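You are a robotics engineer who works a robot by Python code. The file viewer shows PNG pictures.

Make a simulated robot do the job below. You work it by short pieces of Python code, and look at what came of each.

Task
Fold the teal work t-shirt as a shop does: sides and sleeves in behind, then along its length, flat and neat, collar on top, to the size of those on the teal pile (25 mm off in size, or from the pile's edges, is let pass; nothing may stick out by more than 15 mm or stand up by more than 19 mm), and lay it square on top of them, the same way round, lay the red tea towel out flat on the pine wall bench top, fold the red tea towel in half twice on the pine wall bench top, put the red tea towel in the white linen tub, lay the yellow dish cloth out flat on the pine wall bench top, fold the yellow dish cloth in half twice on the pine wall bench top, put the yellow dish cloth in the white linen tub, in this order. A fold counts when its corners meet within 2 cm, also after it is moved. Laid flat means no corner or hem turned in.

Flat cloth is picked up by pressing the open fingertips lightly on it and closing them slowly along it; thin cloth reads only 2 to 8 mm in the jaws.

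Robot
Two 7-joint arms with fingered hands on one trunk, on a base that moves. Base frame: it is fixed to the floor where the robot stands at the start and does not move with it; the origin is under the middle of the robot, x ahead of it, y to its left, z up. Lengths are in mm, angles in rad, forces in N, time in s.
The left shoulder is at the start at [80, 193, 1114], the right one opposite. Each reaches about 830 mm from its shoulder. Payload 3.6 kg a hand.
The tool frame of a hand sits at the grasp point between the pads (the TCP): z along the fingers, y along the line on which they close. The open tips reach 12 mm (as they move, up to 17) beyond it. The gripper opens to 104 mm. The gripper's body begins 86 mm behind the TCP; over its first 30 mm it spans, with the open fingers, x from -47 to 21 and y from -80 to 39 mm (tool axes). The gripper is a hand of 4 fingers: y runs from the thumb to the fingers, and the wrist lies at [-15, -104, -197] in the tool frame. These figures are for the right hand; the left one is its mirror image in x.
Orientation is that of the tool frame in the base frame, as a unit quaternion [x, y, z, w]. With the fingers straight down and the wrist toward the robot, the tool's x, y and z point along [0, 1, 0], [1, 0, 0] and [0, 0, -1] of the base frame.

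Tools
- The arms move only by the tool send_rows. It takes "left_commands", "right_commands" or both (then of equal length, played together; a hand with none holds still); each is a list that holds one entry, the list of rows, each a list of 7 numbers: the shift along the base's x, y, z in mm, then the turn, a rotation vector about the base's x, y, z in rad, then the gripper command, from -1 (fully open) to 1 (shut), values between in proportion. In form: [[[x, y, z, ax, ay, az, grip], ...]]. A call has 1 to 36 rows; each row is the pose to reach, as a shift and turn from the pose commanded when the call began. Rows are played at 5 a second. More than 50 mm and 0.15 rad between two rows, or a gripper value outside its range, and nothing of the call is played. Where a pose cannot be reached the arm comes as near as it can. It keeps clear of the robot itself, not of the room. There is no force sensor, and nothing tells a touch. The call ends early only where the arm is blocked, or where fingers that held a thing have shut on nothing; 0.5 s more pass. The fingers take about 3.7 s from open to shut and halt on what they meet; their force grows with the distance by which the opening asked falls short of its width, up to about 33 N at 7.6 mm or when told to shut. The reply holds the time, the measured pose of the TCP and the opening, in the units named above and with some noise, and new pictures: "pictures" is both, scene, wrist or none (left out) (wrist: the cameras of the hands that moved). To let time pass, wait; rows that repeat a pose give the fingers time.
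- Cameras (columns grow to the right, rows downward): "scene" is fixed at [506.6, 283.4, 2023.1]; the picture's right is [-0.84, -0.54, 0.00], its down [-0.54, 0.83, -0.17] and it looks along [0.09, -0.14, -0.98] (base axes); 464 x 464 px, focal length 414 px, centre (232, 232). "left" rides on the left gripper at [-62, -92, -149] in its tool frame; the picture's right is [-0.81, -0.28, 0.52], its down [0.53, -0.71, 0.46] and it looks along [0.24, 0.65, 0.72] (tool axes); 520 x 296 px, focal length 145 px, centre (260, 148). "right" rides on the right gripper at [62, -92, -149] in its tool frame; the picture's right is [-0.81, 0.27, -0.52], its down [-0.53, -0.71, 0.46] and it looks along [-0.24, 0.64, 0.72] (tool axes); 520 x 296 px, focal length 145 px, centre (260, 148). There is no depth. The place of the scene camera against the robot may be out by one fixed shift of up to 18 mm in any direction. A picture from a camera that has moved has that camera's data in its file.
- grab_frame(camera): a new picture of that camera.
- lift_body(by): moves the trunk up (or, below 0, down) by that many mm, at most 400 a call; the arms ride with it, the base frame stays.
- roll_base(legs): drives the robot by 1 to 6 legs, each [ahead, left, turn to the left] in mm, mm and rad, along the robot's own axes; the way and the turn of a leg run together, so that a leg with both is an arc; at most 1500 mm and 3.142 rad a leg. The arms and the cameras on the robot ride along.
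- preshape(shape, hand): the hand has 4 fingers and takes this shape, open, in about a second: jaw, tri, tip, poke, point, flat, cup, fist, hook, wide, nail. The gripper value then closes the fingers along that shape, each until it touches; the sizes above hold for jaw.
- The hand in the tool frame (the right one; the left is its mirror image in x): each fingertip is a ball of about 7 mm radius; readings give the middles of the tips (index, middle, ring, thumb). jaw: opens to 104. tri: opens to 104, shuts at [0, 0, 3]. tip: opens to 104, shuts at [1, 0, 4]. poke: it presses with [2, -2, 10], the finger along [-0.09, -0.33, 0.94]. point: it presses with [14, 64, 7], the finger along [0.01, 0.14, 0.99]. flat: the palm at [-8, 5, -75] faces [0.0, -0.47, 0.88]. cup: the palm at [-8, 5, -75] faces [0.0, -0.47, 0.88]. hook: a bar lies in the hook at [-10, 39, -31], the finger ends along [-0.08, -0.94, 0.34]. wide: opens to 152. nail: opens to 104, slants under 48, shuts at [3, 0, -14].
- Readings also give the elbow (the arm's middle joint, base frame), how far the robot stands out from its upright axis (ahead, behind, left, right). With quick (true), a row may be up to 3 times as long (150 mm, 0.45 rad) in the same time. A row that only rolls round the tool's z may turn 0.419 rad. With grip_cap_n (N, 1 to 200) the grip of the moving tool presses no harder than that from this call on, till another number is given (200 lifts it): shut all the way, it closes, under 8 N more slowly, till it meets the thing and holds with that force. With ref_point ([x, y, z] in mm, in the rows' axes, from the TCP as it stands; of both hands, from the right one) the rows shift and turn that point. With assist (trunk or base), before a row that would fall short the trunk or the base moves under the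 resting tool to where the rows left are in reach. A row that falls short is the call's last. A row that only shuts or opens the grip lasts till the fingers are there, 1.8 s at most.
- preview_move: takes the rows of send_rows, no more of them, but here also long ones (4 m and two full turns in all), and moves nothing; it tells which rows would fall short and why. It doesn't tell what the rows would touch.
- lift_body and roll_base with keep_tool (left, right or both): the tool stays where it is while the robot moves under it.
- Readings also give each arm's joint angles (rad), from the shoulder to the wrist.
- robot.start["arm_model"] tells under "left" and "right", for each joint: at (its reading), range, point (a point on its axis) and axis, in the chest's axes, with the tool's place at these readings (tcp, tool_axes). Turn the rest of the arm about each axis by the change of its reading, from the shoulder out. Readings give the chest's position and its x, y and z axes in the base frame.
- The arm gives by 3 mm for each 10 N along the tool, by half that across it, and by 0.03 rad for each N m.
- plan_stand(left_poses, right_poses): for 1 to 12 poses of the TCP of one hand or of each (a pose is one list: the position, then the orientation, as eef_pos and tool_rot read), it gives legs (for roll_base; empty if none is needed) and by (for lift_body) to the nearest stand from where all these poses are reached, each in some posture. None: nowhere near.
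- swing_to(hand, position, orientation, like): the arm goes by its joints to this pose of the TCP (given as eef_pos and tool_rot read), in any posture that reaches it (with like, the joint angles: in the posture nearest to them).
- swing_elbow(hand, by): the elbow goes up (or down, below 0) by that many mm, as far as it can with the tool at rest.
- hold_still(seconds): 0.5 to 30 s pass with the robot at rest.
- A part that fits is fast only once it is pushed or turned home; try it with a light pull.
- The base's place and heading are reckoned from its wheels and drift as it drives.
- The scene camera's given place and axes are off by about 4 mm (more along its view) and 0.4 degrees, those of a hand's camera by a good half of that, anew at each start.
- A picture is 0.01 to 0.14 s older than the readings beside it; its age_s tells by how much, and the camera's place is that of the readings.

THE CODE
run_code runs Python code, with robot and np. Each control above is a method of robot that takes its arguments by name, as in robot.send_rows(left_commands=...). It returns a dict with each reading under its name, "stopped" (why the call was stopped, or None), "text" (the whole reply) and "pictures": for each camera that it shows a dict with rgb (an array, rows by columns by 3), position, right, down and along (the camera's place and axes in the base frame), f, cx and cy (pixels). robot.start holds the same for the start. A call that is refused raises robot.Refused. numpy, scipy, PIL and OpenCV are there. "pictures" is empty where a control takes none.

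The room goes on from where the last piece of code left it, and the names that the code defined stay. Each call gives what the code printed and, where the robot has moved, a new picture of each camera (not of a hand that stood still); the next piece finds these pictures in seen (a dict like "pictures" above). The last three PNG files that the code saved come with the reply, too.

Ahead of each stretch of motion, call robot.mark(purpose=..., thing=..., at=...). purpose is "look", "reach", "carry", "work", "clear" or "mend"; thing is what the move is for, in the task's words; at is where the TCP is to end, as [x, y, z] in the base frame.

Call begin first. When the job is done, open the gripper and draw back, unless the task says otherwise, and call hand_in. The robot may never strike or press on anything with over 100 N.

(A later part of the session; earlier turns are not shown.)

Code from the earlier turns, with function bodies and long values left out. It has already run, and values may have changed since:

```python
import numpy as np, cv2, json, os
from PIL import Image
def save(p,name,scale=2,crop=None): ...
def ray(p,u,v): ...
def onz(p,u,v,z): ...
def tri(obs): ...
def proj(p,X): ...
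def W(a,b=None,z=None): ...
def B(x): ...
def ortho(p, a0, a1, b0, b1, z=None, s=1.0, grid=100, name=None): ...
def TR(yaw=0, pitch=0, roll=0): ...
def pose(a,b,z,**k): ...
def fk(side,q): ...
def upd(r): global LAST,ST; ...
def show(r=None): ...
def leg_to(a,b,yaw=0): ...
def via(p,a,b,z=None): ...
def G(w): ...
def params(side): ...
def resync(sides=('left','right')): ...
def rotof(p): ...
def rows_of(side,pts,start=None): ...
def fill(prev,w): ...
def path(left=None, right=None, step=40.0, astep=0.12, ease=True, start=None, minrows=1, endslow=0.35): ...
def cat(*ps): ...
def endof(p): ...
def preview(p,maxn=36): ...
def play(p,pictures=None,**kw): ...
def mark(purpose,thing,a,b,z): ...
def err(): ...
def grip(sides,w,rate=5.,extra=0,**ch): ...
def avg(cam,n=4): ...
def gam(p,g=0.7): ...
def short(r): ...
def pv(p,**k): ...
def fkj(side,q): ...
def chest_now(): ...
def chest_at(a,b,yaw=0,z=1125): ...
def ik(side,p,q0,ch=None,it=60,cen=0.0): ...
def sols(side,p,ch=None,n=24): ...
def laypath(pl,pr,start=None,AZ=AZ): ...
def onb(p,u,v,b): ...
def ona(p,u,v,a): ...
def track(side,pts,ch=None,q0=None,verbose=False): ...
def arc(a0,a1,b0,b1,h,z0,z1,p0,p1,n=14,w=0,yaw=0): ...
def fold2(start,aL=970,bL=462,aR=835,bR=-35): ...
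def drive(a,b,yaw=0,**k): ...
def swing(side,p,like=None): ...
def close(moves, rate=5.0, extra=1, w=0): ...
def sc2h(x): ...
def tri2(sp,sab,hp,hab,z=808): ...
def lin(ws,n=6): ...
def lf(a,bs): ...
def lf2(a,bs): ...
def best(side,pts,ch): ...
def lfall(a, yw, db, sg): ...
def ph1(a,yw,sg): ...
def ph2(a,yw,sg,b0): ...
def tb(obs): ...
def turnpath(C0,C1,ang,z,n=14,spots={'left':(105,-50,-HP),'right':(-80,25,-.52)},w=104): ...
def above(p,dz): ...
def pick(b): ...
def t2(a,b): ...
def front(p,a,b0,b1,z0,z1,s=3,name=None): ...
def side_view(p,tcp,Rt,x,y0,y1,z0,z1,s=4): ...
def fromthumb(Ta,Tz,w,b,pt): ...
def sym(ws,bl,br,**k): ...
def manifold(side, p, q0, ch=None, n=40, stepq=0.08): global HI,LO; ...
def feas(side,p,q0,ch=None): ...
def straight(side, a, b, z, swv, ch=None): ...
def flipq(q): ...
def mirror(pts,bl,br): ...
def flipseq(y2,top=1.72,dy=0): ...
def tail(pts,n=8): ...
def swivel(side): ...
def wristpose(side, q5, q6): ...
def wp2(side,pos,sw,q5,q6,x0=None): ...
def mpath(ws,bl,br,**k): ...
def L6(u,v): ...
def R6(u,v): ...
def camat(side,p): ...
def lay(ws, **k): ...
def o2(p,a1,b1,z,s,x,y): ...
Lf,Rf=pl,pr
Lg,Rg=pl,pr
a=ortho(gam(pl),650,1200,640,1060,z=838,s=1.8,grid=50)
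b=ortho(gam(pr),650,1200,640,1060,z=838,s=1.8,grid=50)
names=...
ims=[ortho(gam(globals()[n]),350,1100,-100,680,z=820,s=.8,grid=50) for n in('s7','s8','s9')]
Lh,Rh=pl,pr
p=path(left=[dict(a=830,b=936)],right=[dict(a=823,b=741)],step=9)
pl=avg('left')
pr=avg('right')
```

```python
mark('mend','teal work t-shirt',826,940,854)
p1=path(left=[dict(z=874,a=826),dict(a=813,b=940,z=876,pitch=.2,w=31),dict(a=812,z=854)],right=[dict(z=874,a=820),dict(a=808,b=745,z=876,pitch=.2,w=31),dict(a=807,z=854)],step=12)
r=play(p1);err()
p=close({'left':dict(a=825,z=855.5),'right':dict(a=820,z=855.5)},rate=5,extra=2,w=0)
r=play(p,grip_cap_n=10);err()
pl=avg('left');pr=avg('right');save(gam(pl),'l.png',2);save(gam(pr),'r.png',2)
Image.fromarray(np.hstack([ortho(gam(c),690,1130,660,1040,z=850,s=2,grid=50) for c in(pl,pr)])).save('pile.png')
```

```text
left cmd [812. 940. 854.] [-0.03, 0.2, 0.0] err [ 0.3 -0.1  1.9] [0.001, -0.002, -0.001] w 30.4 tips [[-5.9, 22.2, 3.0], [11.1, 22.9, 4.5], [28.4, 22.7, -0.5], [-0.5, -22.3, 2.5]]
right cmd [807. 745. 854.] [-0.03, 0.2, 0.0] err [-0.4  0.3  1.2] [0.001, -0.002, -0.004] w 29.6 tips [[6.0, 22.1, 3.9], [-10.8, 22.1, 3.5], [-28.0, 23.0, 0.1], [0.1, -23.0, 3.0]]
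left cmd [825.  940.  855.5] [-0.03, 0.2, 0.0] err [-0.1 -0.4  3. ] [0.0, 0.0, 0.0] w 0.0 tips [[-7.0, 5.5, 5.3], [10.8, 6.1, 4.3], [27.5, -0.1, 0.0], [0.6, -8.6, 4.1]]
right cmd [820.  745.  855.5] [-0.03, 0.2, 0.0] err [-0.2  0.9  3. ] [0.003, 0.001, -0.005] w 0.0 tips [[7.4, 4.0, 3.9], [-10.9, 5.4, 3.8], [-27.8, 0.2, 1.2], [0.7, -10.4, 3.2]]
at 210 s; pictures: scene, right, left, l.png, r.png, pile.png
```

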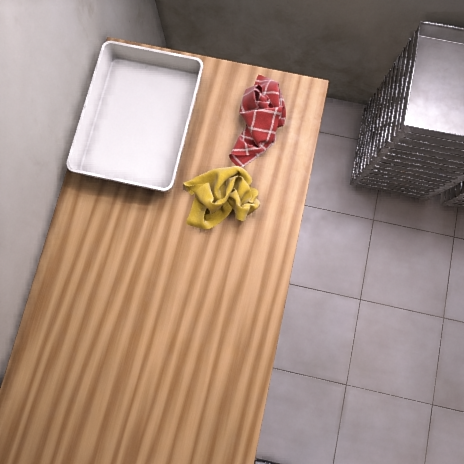

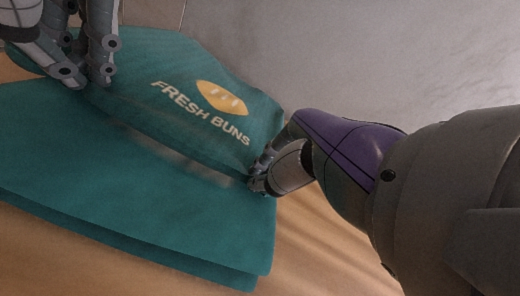

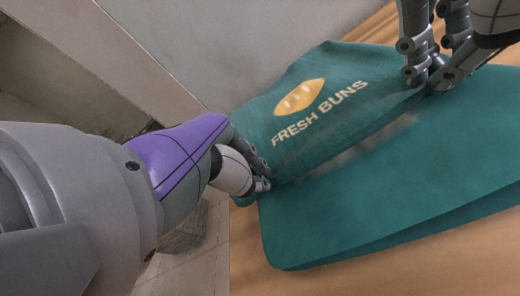

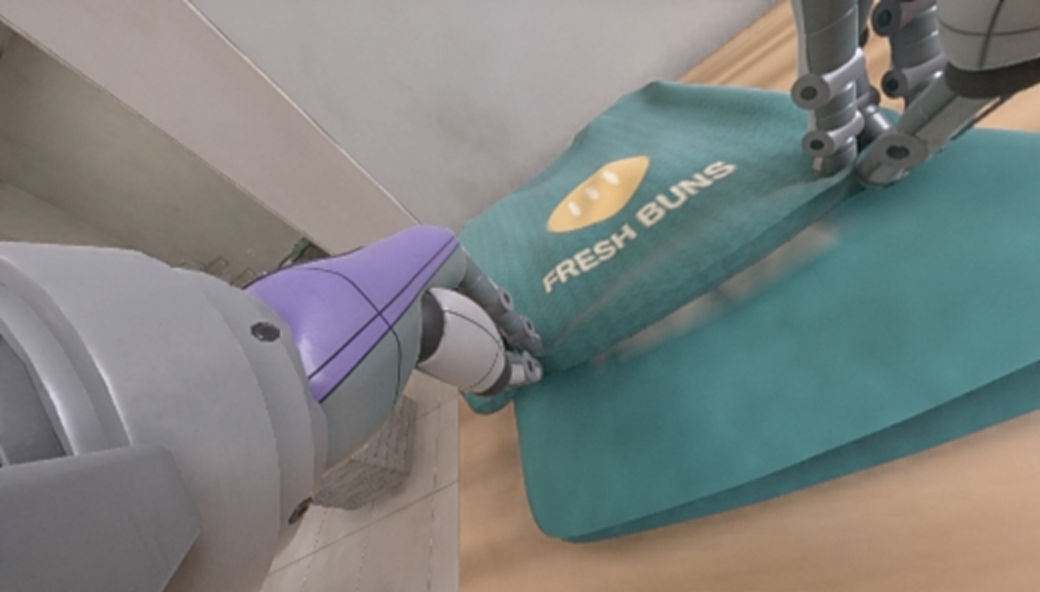

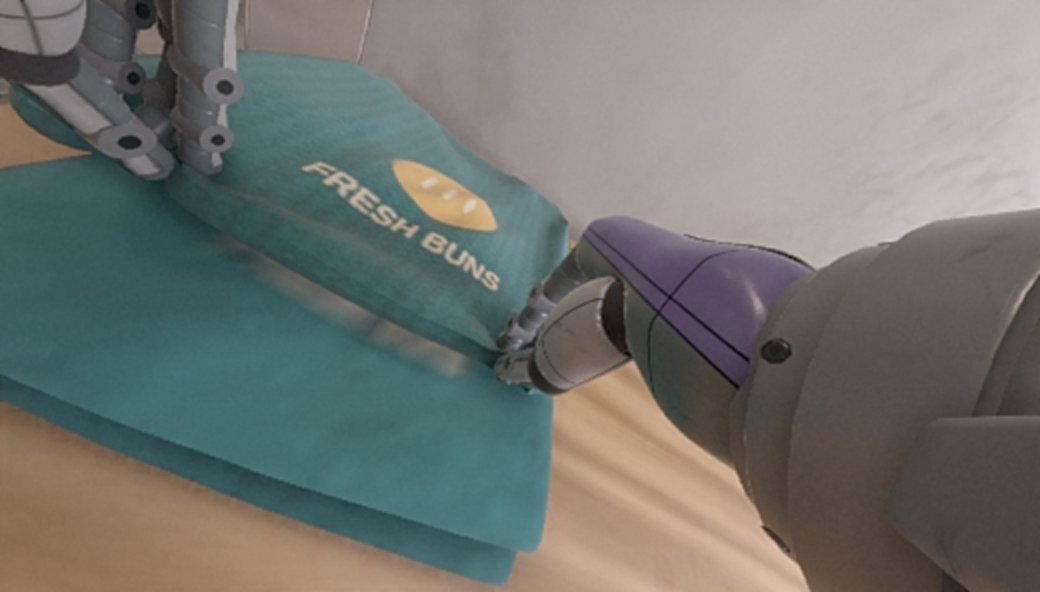

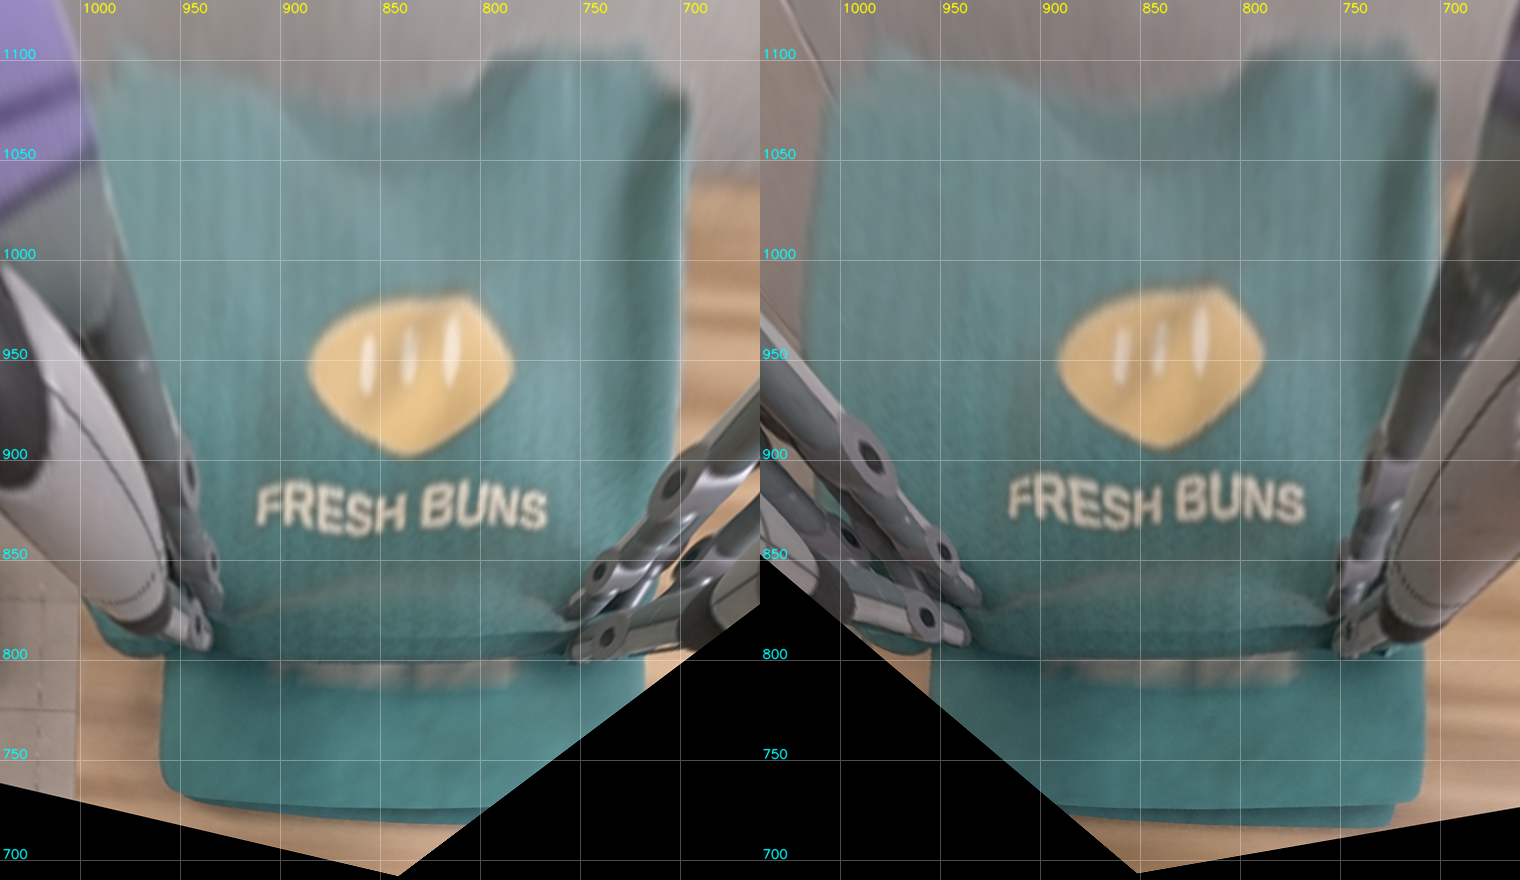

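```python
Lh,Rh=pl,pr
mark('mend','teal work t-shirt',803,936,866)
p=path(left=[dict(a=822,z=865),dict(a=803,b=936,z=866)],right=[dict(a=817,z=865),dict(a=799,b=741,z=866)],step=8)
r=play(p);err()
pl=avg('left');pr=avg('right');save(gam(pl),'l.png',4,crop=(210,20,520,240));save(gam(pr),'r.png',4,crop=(0,20,310,240))
Image.fromarray(np.hstack([ortho(gam(c),690,1130,660,1040,z=850,s=2,grid=50) for c in(pl,pr)])).save('pile.png')
```

```text
left cmd [803. 936. 866.] [-0.03, 0.2, 0.0] err [0.4 0.4 0.2] [0.0, -0.003, 0.001] w 0.0 tips [[-6.4, 6.4, 5.2], [10.9, 4.7, 2.7], [27.5, -0.1, 0.0], [0.9, -7.3, 3.1]]
right cmd [799. 741. 866.] [-0.03, 0.2, 0.0] err [0.2 0.1 0.2] [0.001, -0.002, -0.004] w 0.0 tips [[5.9, 4.0, 5.0], [-10.1, 6.3, 3.9], [-27.8, 0.2, 1.2], [1.0, -9.7, 4.4]]
at 212 s; pictures: scene, right, left, l.png, r.png, pile.png
```

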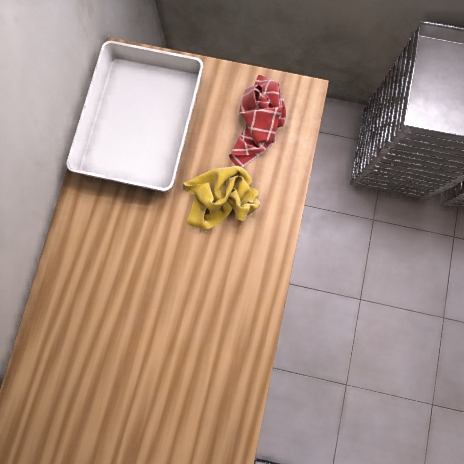

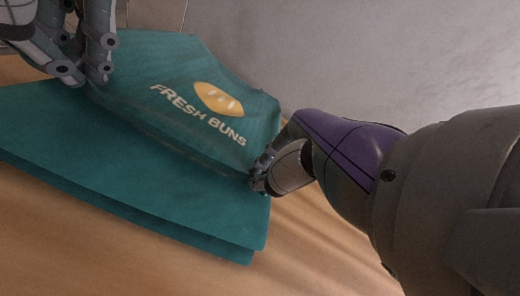

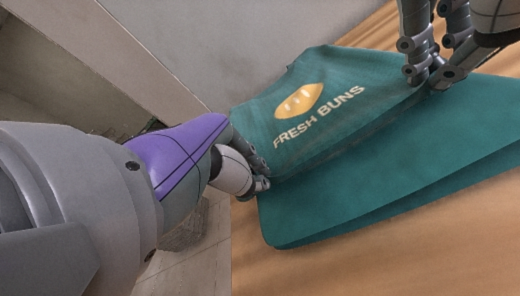

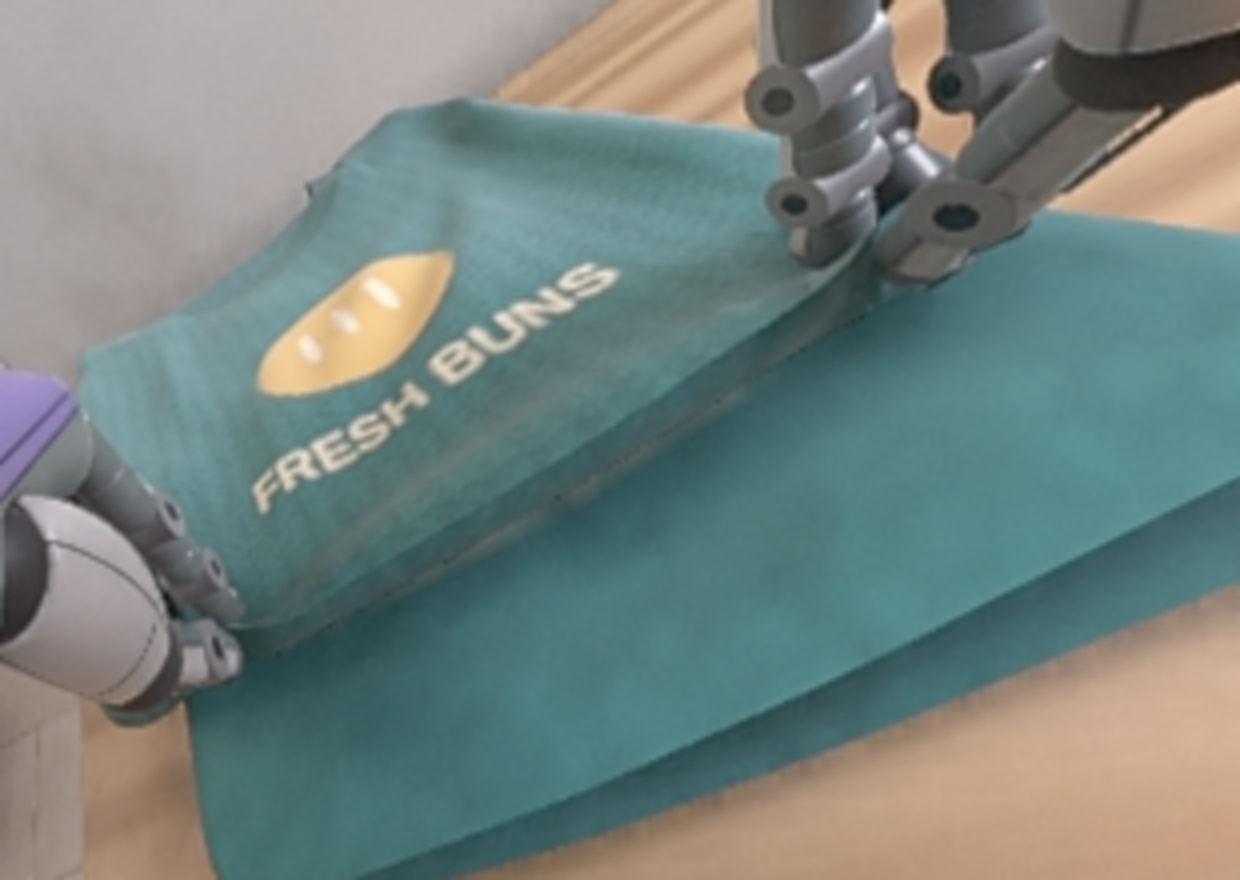

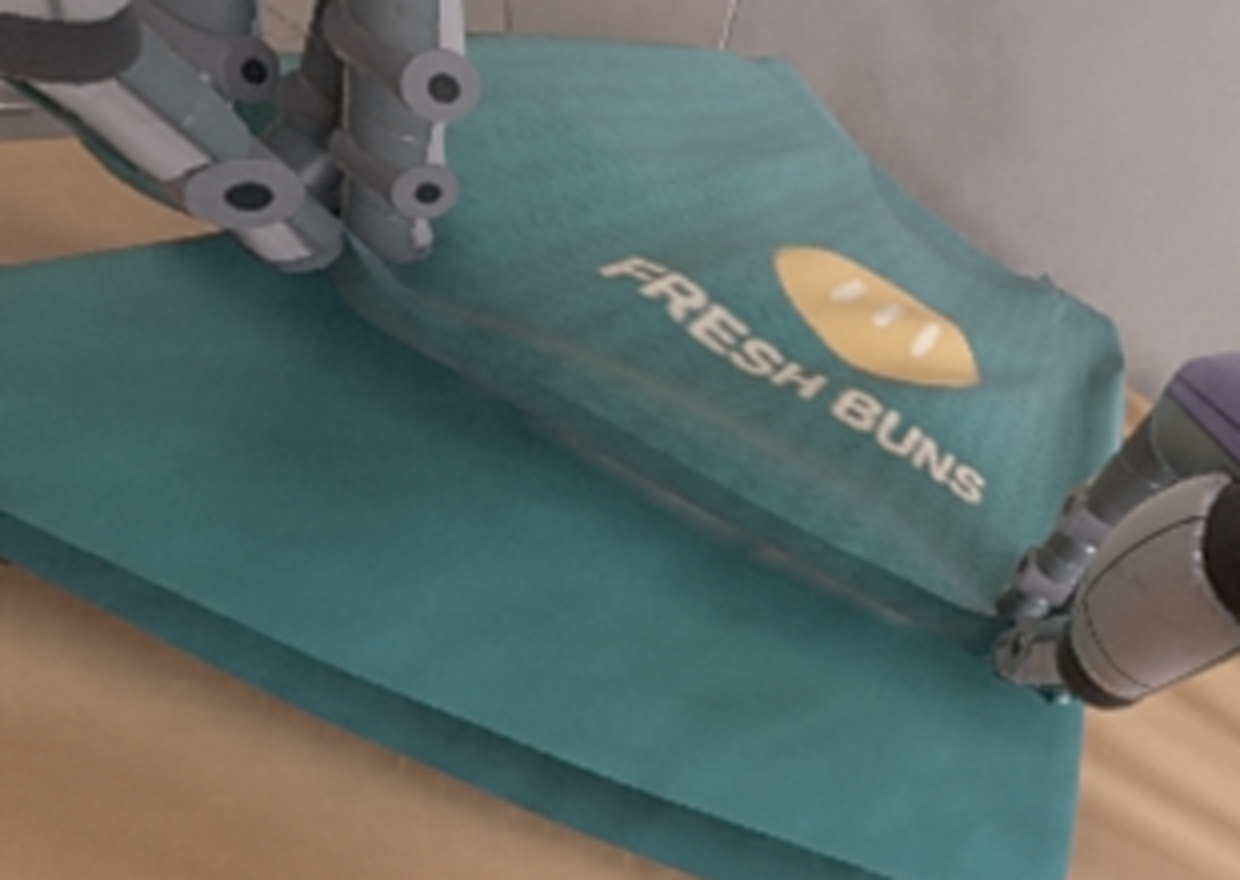

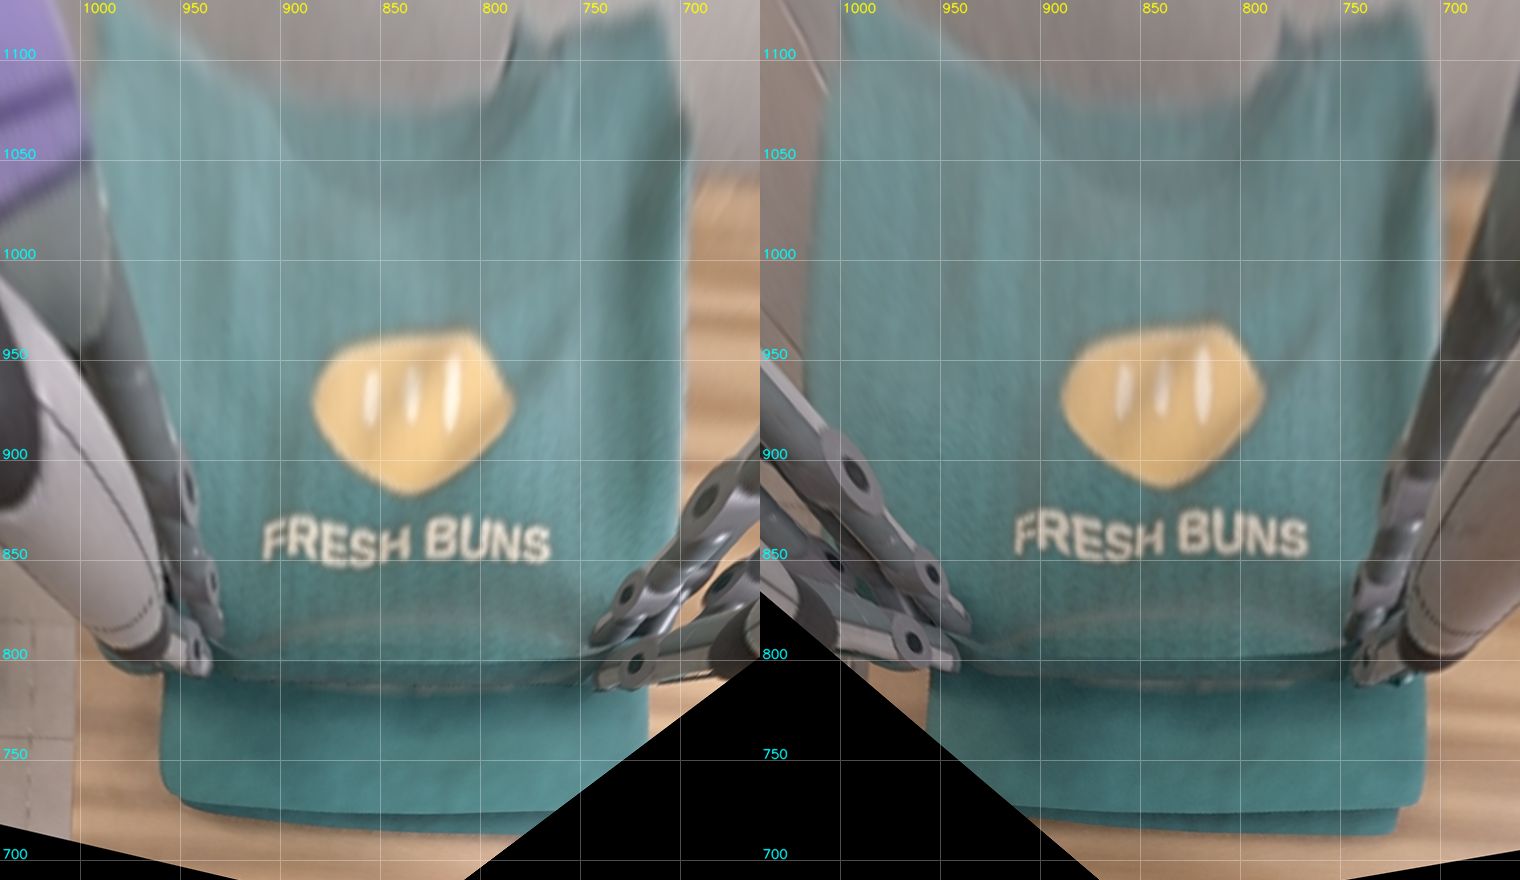

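```python
mark('mend','teal work t-shirt',745,923,866)
p=path(left=[dict(a=744,b=923,z=866)],right=[dict(a=742,b=728,z=866)],step=11)
print(pv(p));r=play(p,grip_cap_n=12);show();err()
pl=avg('left');pr=avg('right');save(gam(pl),'l.png',4,crop=(210,20,520,240));save(gam(pr),'r.png',4,crop=(0,20,310,240))
Image.fromarray(np.hstack([ortho(gam(c),690,1130,660,1040,z=855,s=2,grid=50) for c in(pl,pr)])).save('pile.png')
print(B(pl['position']),B(pr['position']))
```

```text
8 rows: every row is in reach
left abz [744.2 922.8 866.1] w 0.0 y [0.98, -0.03, 0.2] z [0.2, -0.0, -0.98] q [2.1, 0.68, -1.95, 2.33, 0.46, -1.47, 1.84] elb [ 614.4 1218.6 1124. ]
right abz [742.4 728.2 865.7] w 0.0 y [0.98, -0.03, 0.2] z [0.2, -0.01, -0.98] q [2.14, 0.83, -2.01, 2.37, 0.42, -1.38, 1.8] elb [ 566.3  444.8 1131. ]
base ab [270.9 858.5] head -0.026 chest [ 329.   856.7 1144.9] travel [-368.0, 168.0] t 214.1 stopped None
left cmd [744. 923. 866.] [-0.03, 0.2, 0.0] err [ 0.2 -0.2  0.1] [-0.001, -0.003, 0.001] w 0.0 tips [[-5.8, 7.7, 5.1], [11.6, 4.7, 3.6], [27.5, -0.1, 0.0], [1.3, -5.7, 2.5]]
right cmd [742. 728. 866.] [-0.03, 0.2, 0.0] err [ 0.4  0.2 -0.3] [0.001, 0.001, -0.002] w 0.0 tips [[7.0, 5.0, 4.5], [-11.5, 6.0, 4.1], [-27.8, 0.2, 1.2], [0.2, -8.5, 4.2]]
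[622.  864.1 993.5] [623.9 792.3 993.5]
at 214 s; pictures: scene, right, left, l.png, r.png, pile.png
```

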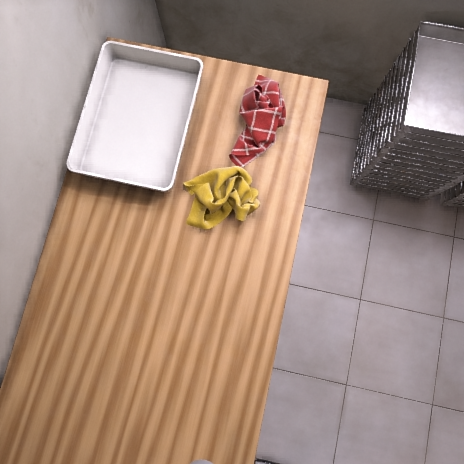

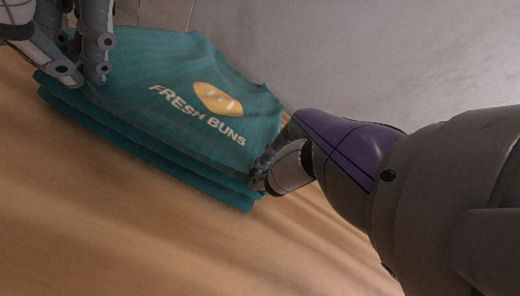

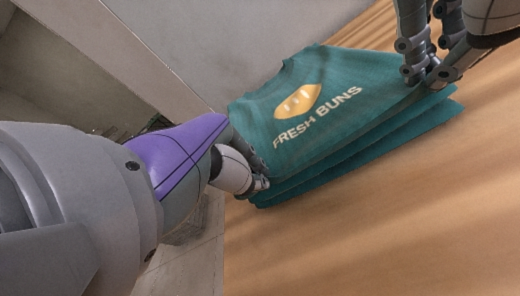

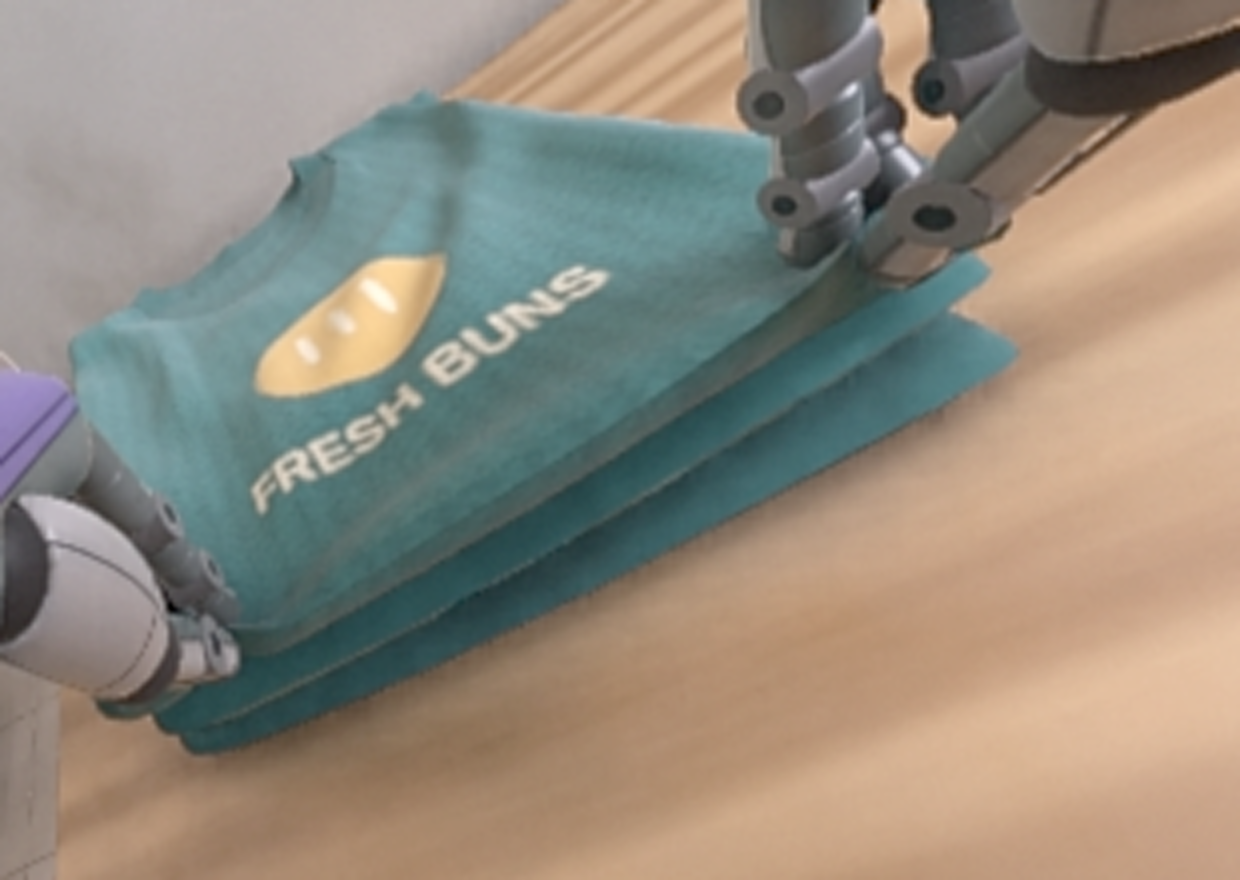

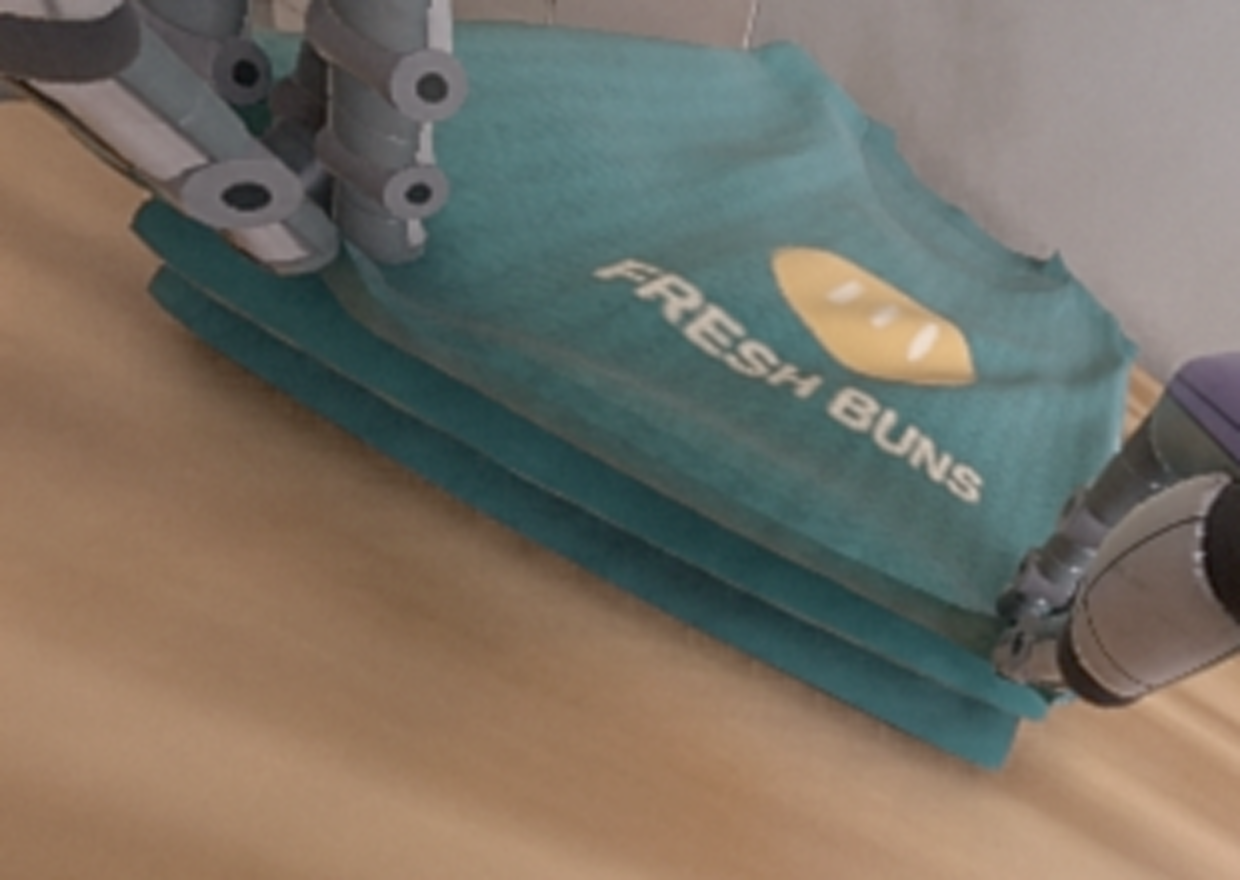

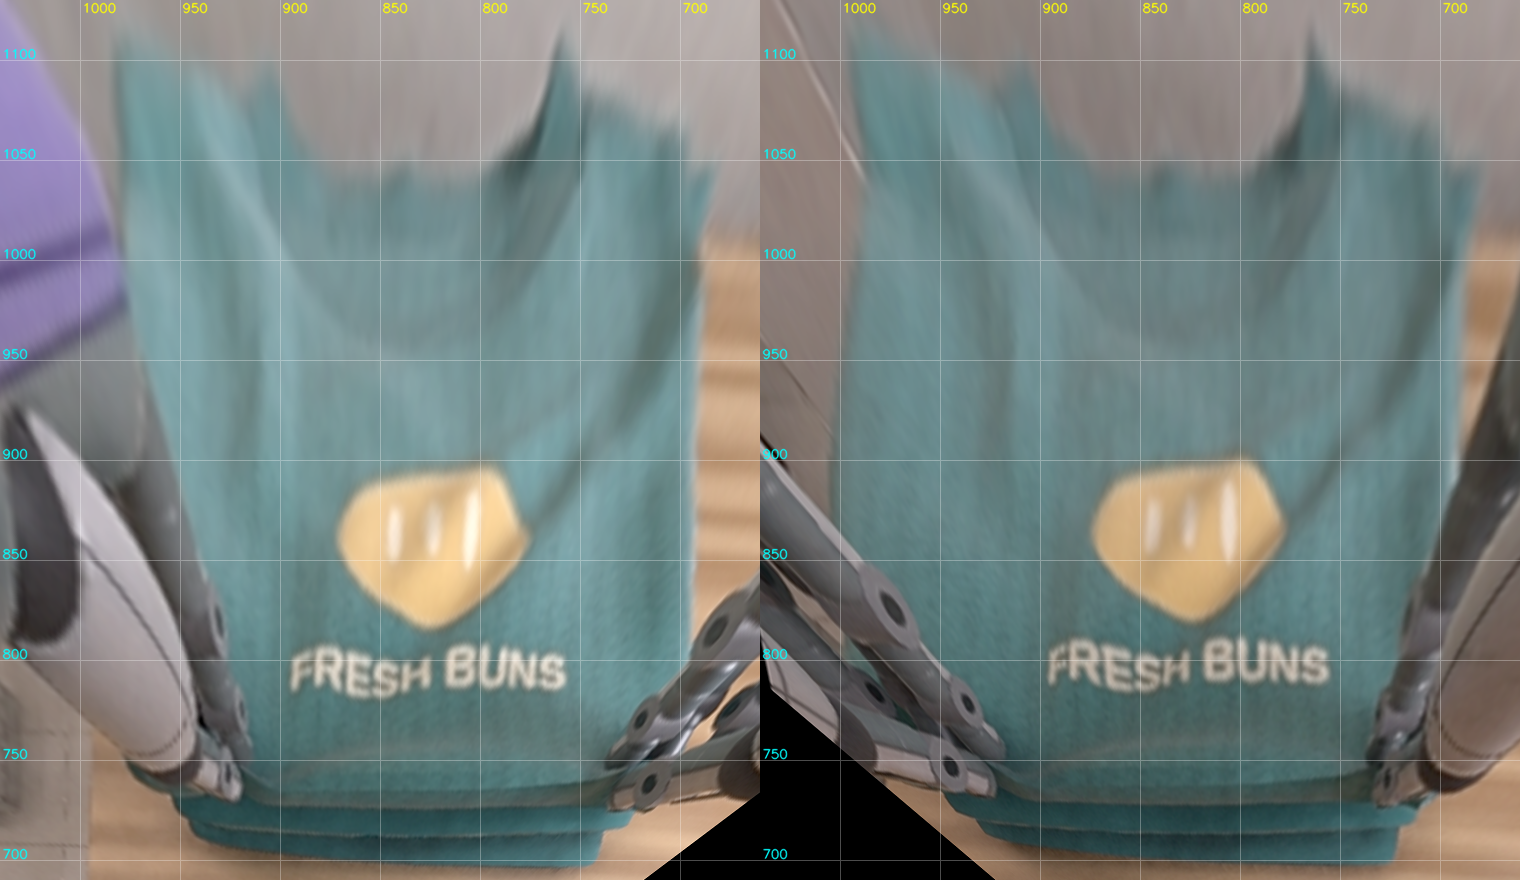

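```python
mark('mend','teal work t-shirt',733,925,861)
p1=path(left=[dict(a=733,b=925,z=861)],right=[dict(a=731,b=730,z=861)],step=6)
print(pv(p1));r=play(p1)
p1=close({'left':dict(a=735,z=863),'right':dict(a=733,z=863)},rate=8,extra=1,w=24)
p2=path(left=[dict(a=750,z=895),dict(a=850,b=935,z=950,pitch=.1),dict(a=950,b=940,z=950,pitch=.015)],right=[dict(a=748,z=895),dict(a=848,b=733,z=950,pitch=.1),dict(a=948,b=735,z=950,pitch=.015)],start=endof(p1),step=30)
p=cat(p1,p2);print(pv(p));r=play(p);show()
pl=avg('left');pr=avg('right');Li,Ri=pl,pr;save(gam(pl),'l.png',2);save(gam(pr),'r.png',2)
Image.fromarray(np.hstack([ortho(gam(c),780,1150,660,1040,z=855,s=2,grid=50) for c in(pl,pr)])).save('pile.png')
print(B(pl['position']),B(pr['position']))
```

```text
4 rows: every row is in reach
15 rows: every row is in reach
left abz [950.1 939.5 950.2] w 24.4 y [1.0, -0.03, 0.02] z [0.02, -0.0, -1.0] q [2.26, 0.48, -1.79, 1.38, 1.18, -1.06, 1.04] elb [ 640.4 1162.9 1174. ]
right abz [947.7 735.1 950.1] w 24.4 y [1.0, -0.03, 0.01] z [0.01, 0.0, -1.0] q [2.28, 0.5, -1.82, 1.37, 1.2, -1.04, 1.03] elb [ 623.2  533.4 1177. ]
base ab [270.9 858.5] head -0.026 chest [ 329.   856.8 1143.9] travel [-368.0, 168.0] t 219.7 stopped None
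[ 852.6  880.6 1097.2] [ 854.9  798.1 1097.9]
at 220 s; pictures: scene, right, left, l.png, r.png, pile.png
```

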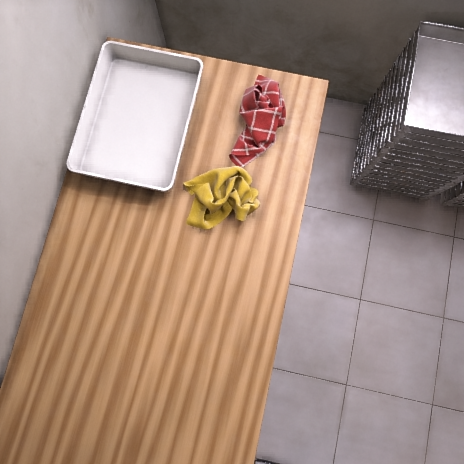

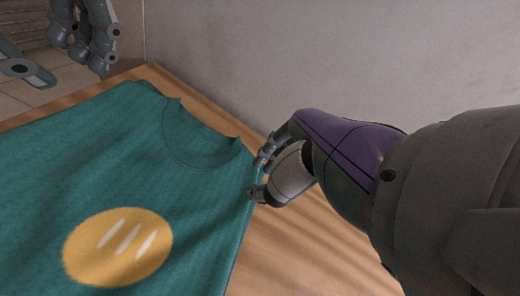

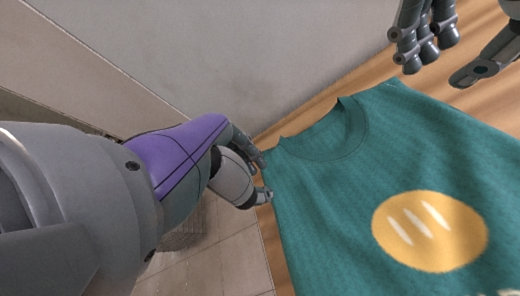

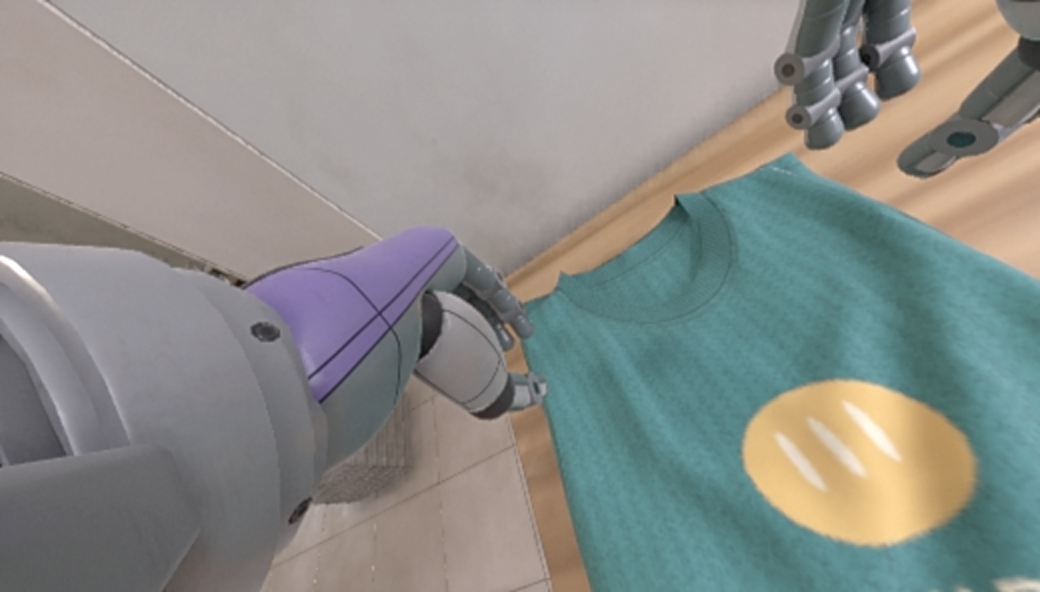

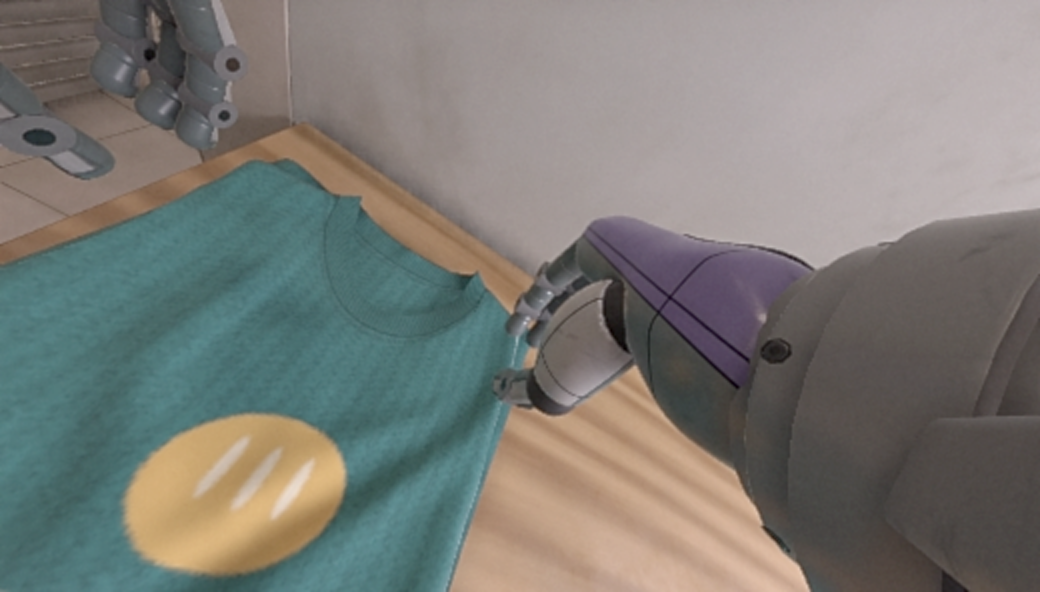

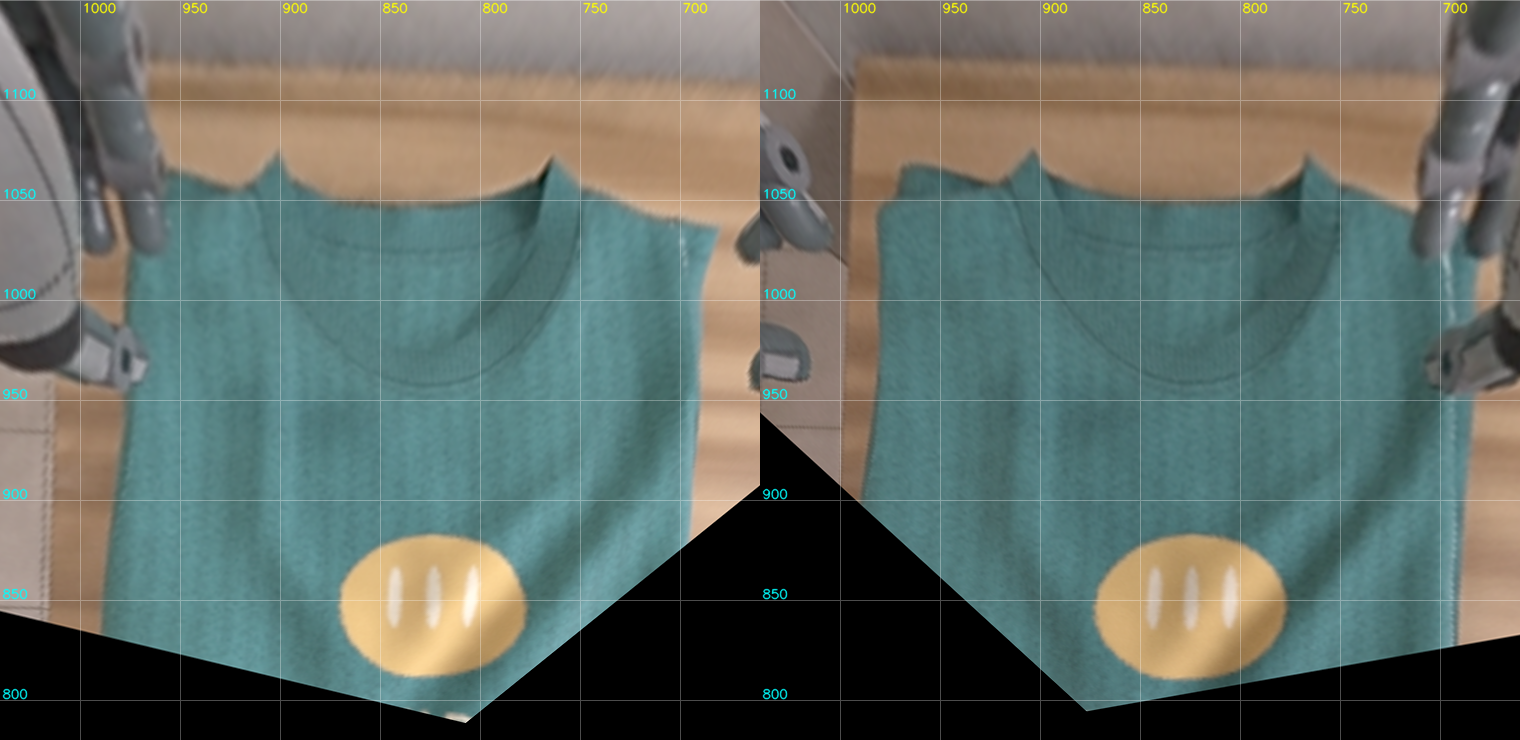

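```python
pl=avg('left',8);pr=avg('right',8);Li,Ri=pl,pr
def stretch(im,lo=1,hi=99):
    im=im.astype(float);a,b=np.percentile(im,[lo,hi]);return np.clip((im-a)/(b-a)*255,0,255).astype(np.uint8)
a=cv2.resize(stretch(pl['rgb'][65:150,330:470]),None,fx=6,fy=6,interpolation=cv2.INTER_CUBIC)
b=cv2.resize(stretch(pr['rgb'][65:150,60:200]),None,fx=6,fy=6,interpolation=cv2.INTER_CUBIC)
c=cv2.resize(stretch(pr['rgb'][125:295,200:270]),None,fx=6,fy=6,interpolation=cv2.INTER_CUBIC)
Image.fromarray(np.hstack([np.vstack([a,b]),c])).save('a.png')
def sweep(cams,a0,a1,b0,b1,zs,s=.5,win=13):
    cost=[]
    for z in zs:
        ims=[ortho(c,a0,a1,b0,b1,z=z,s=s,grid=0).astype(np.float32).mean(2) for c in cams]
        hp=[]
        for im in ims:
            h=cv2.GaussianBlur(im,(0,0),.7)-cv2.GaussianBlur(im,(0,0),4);h/=np.sqrt(cv2.blur(h*h,(win,win))+.05);hp.append(h)
        cost.append(np.mean([cv2.blur(hp[i]*hp[j],(win,win)) for i in range(len(hp)) for j in range(i)],0))
    cost=np.array(cost);cost=np.array([cv2.GaussianBlur(c,(0,0),2) for c in cost])
    return np.array(zs)[cost.argmax(0)],cost.max(0)
Z,C_=sweep([pl,pr],800,1090,670,1000,np.arange(835,890,1.))
np.set_printoptions(linewidth=220)
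print('   b',np.arange(1000,670,-20)-10)
for i in range(5,Z.shape[0],10): print(int(1090-2*i),' '.join('%4d'%(Z[i,j]) if C_[i,j]>.35 else '   .' for j in range(5,Z.shape[1],10)))
```

```text
b [990 970 950 930 910 890 870 850 830 810 790 770 750 730 710 690 670]
1080  854  839  837  868  866  864  863  859  859  858  857  856  853  835  835    .
1060  879    .  858  857  864  856  883  846  846  846  851  857  854  846  837    .
1040  878    .  873  866  856  856  845  852  851  871  867  862  855  857  848  846
1020    .  869  869  867  856  849  846  845  844  844  842  849  855  849  852    .
1000  855  864  865  863  858  849  845  846  844  846  851  855  854  850  850    .
980    .  865  865  864  859  853  846  844  842  855  856  854  851  849  847  835
960  878    .  863  861  859  854  849  848  849  849  851  851  850  850  848    .
940    .  872  865  862  861  856  854  852  851  850  849  851  850  851  856    .
920    .  874  865  862  863  859  856  856  853  850  850  852  852  855  856  882
900    .    .  865  862  864  858  856  856  855  850  852  854  854  854  852    .
880    .    .  867  861  862  861  856  855  857  857  855  855  856  854    .    .
860    .    .    .  860  860  862  858  856  857  858  854  852  858  873    .    .
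840    .    .    .    .  853  857  863  858  857  855  854  855  847    .    .    .
820    .    .    .    .    .  858  862  861  855  847  855  845    .    .    .    .
at 220 s; pictures: a.png
```

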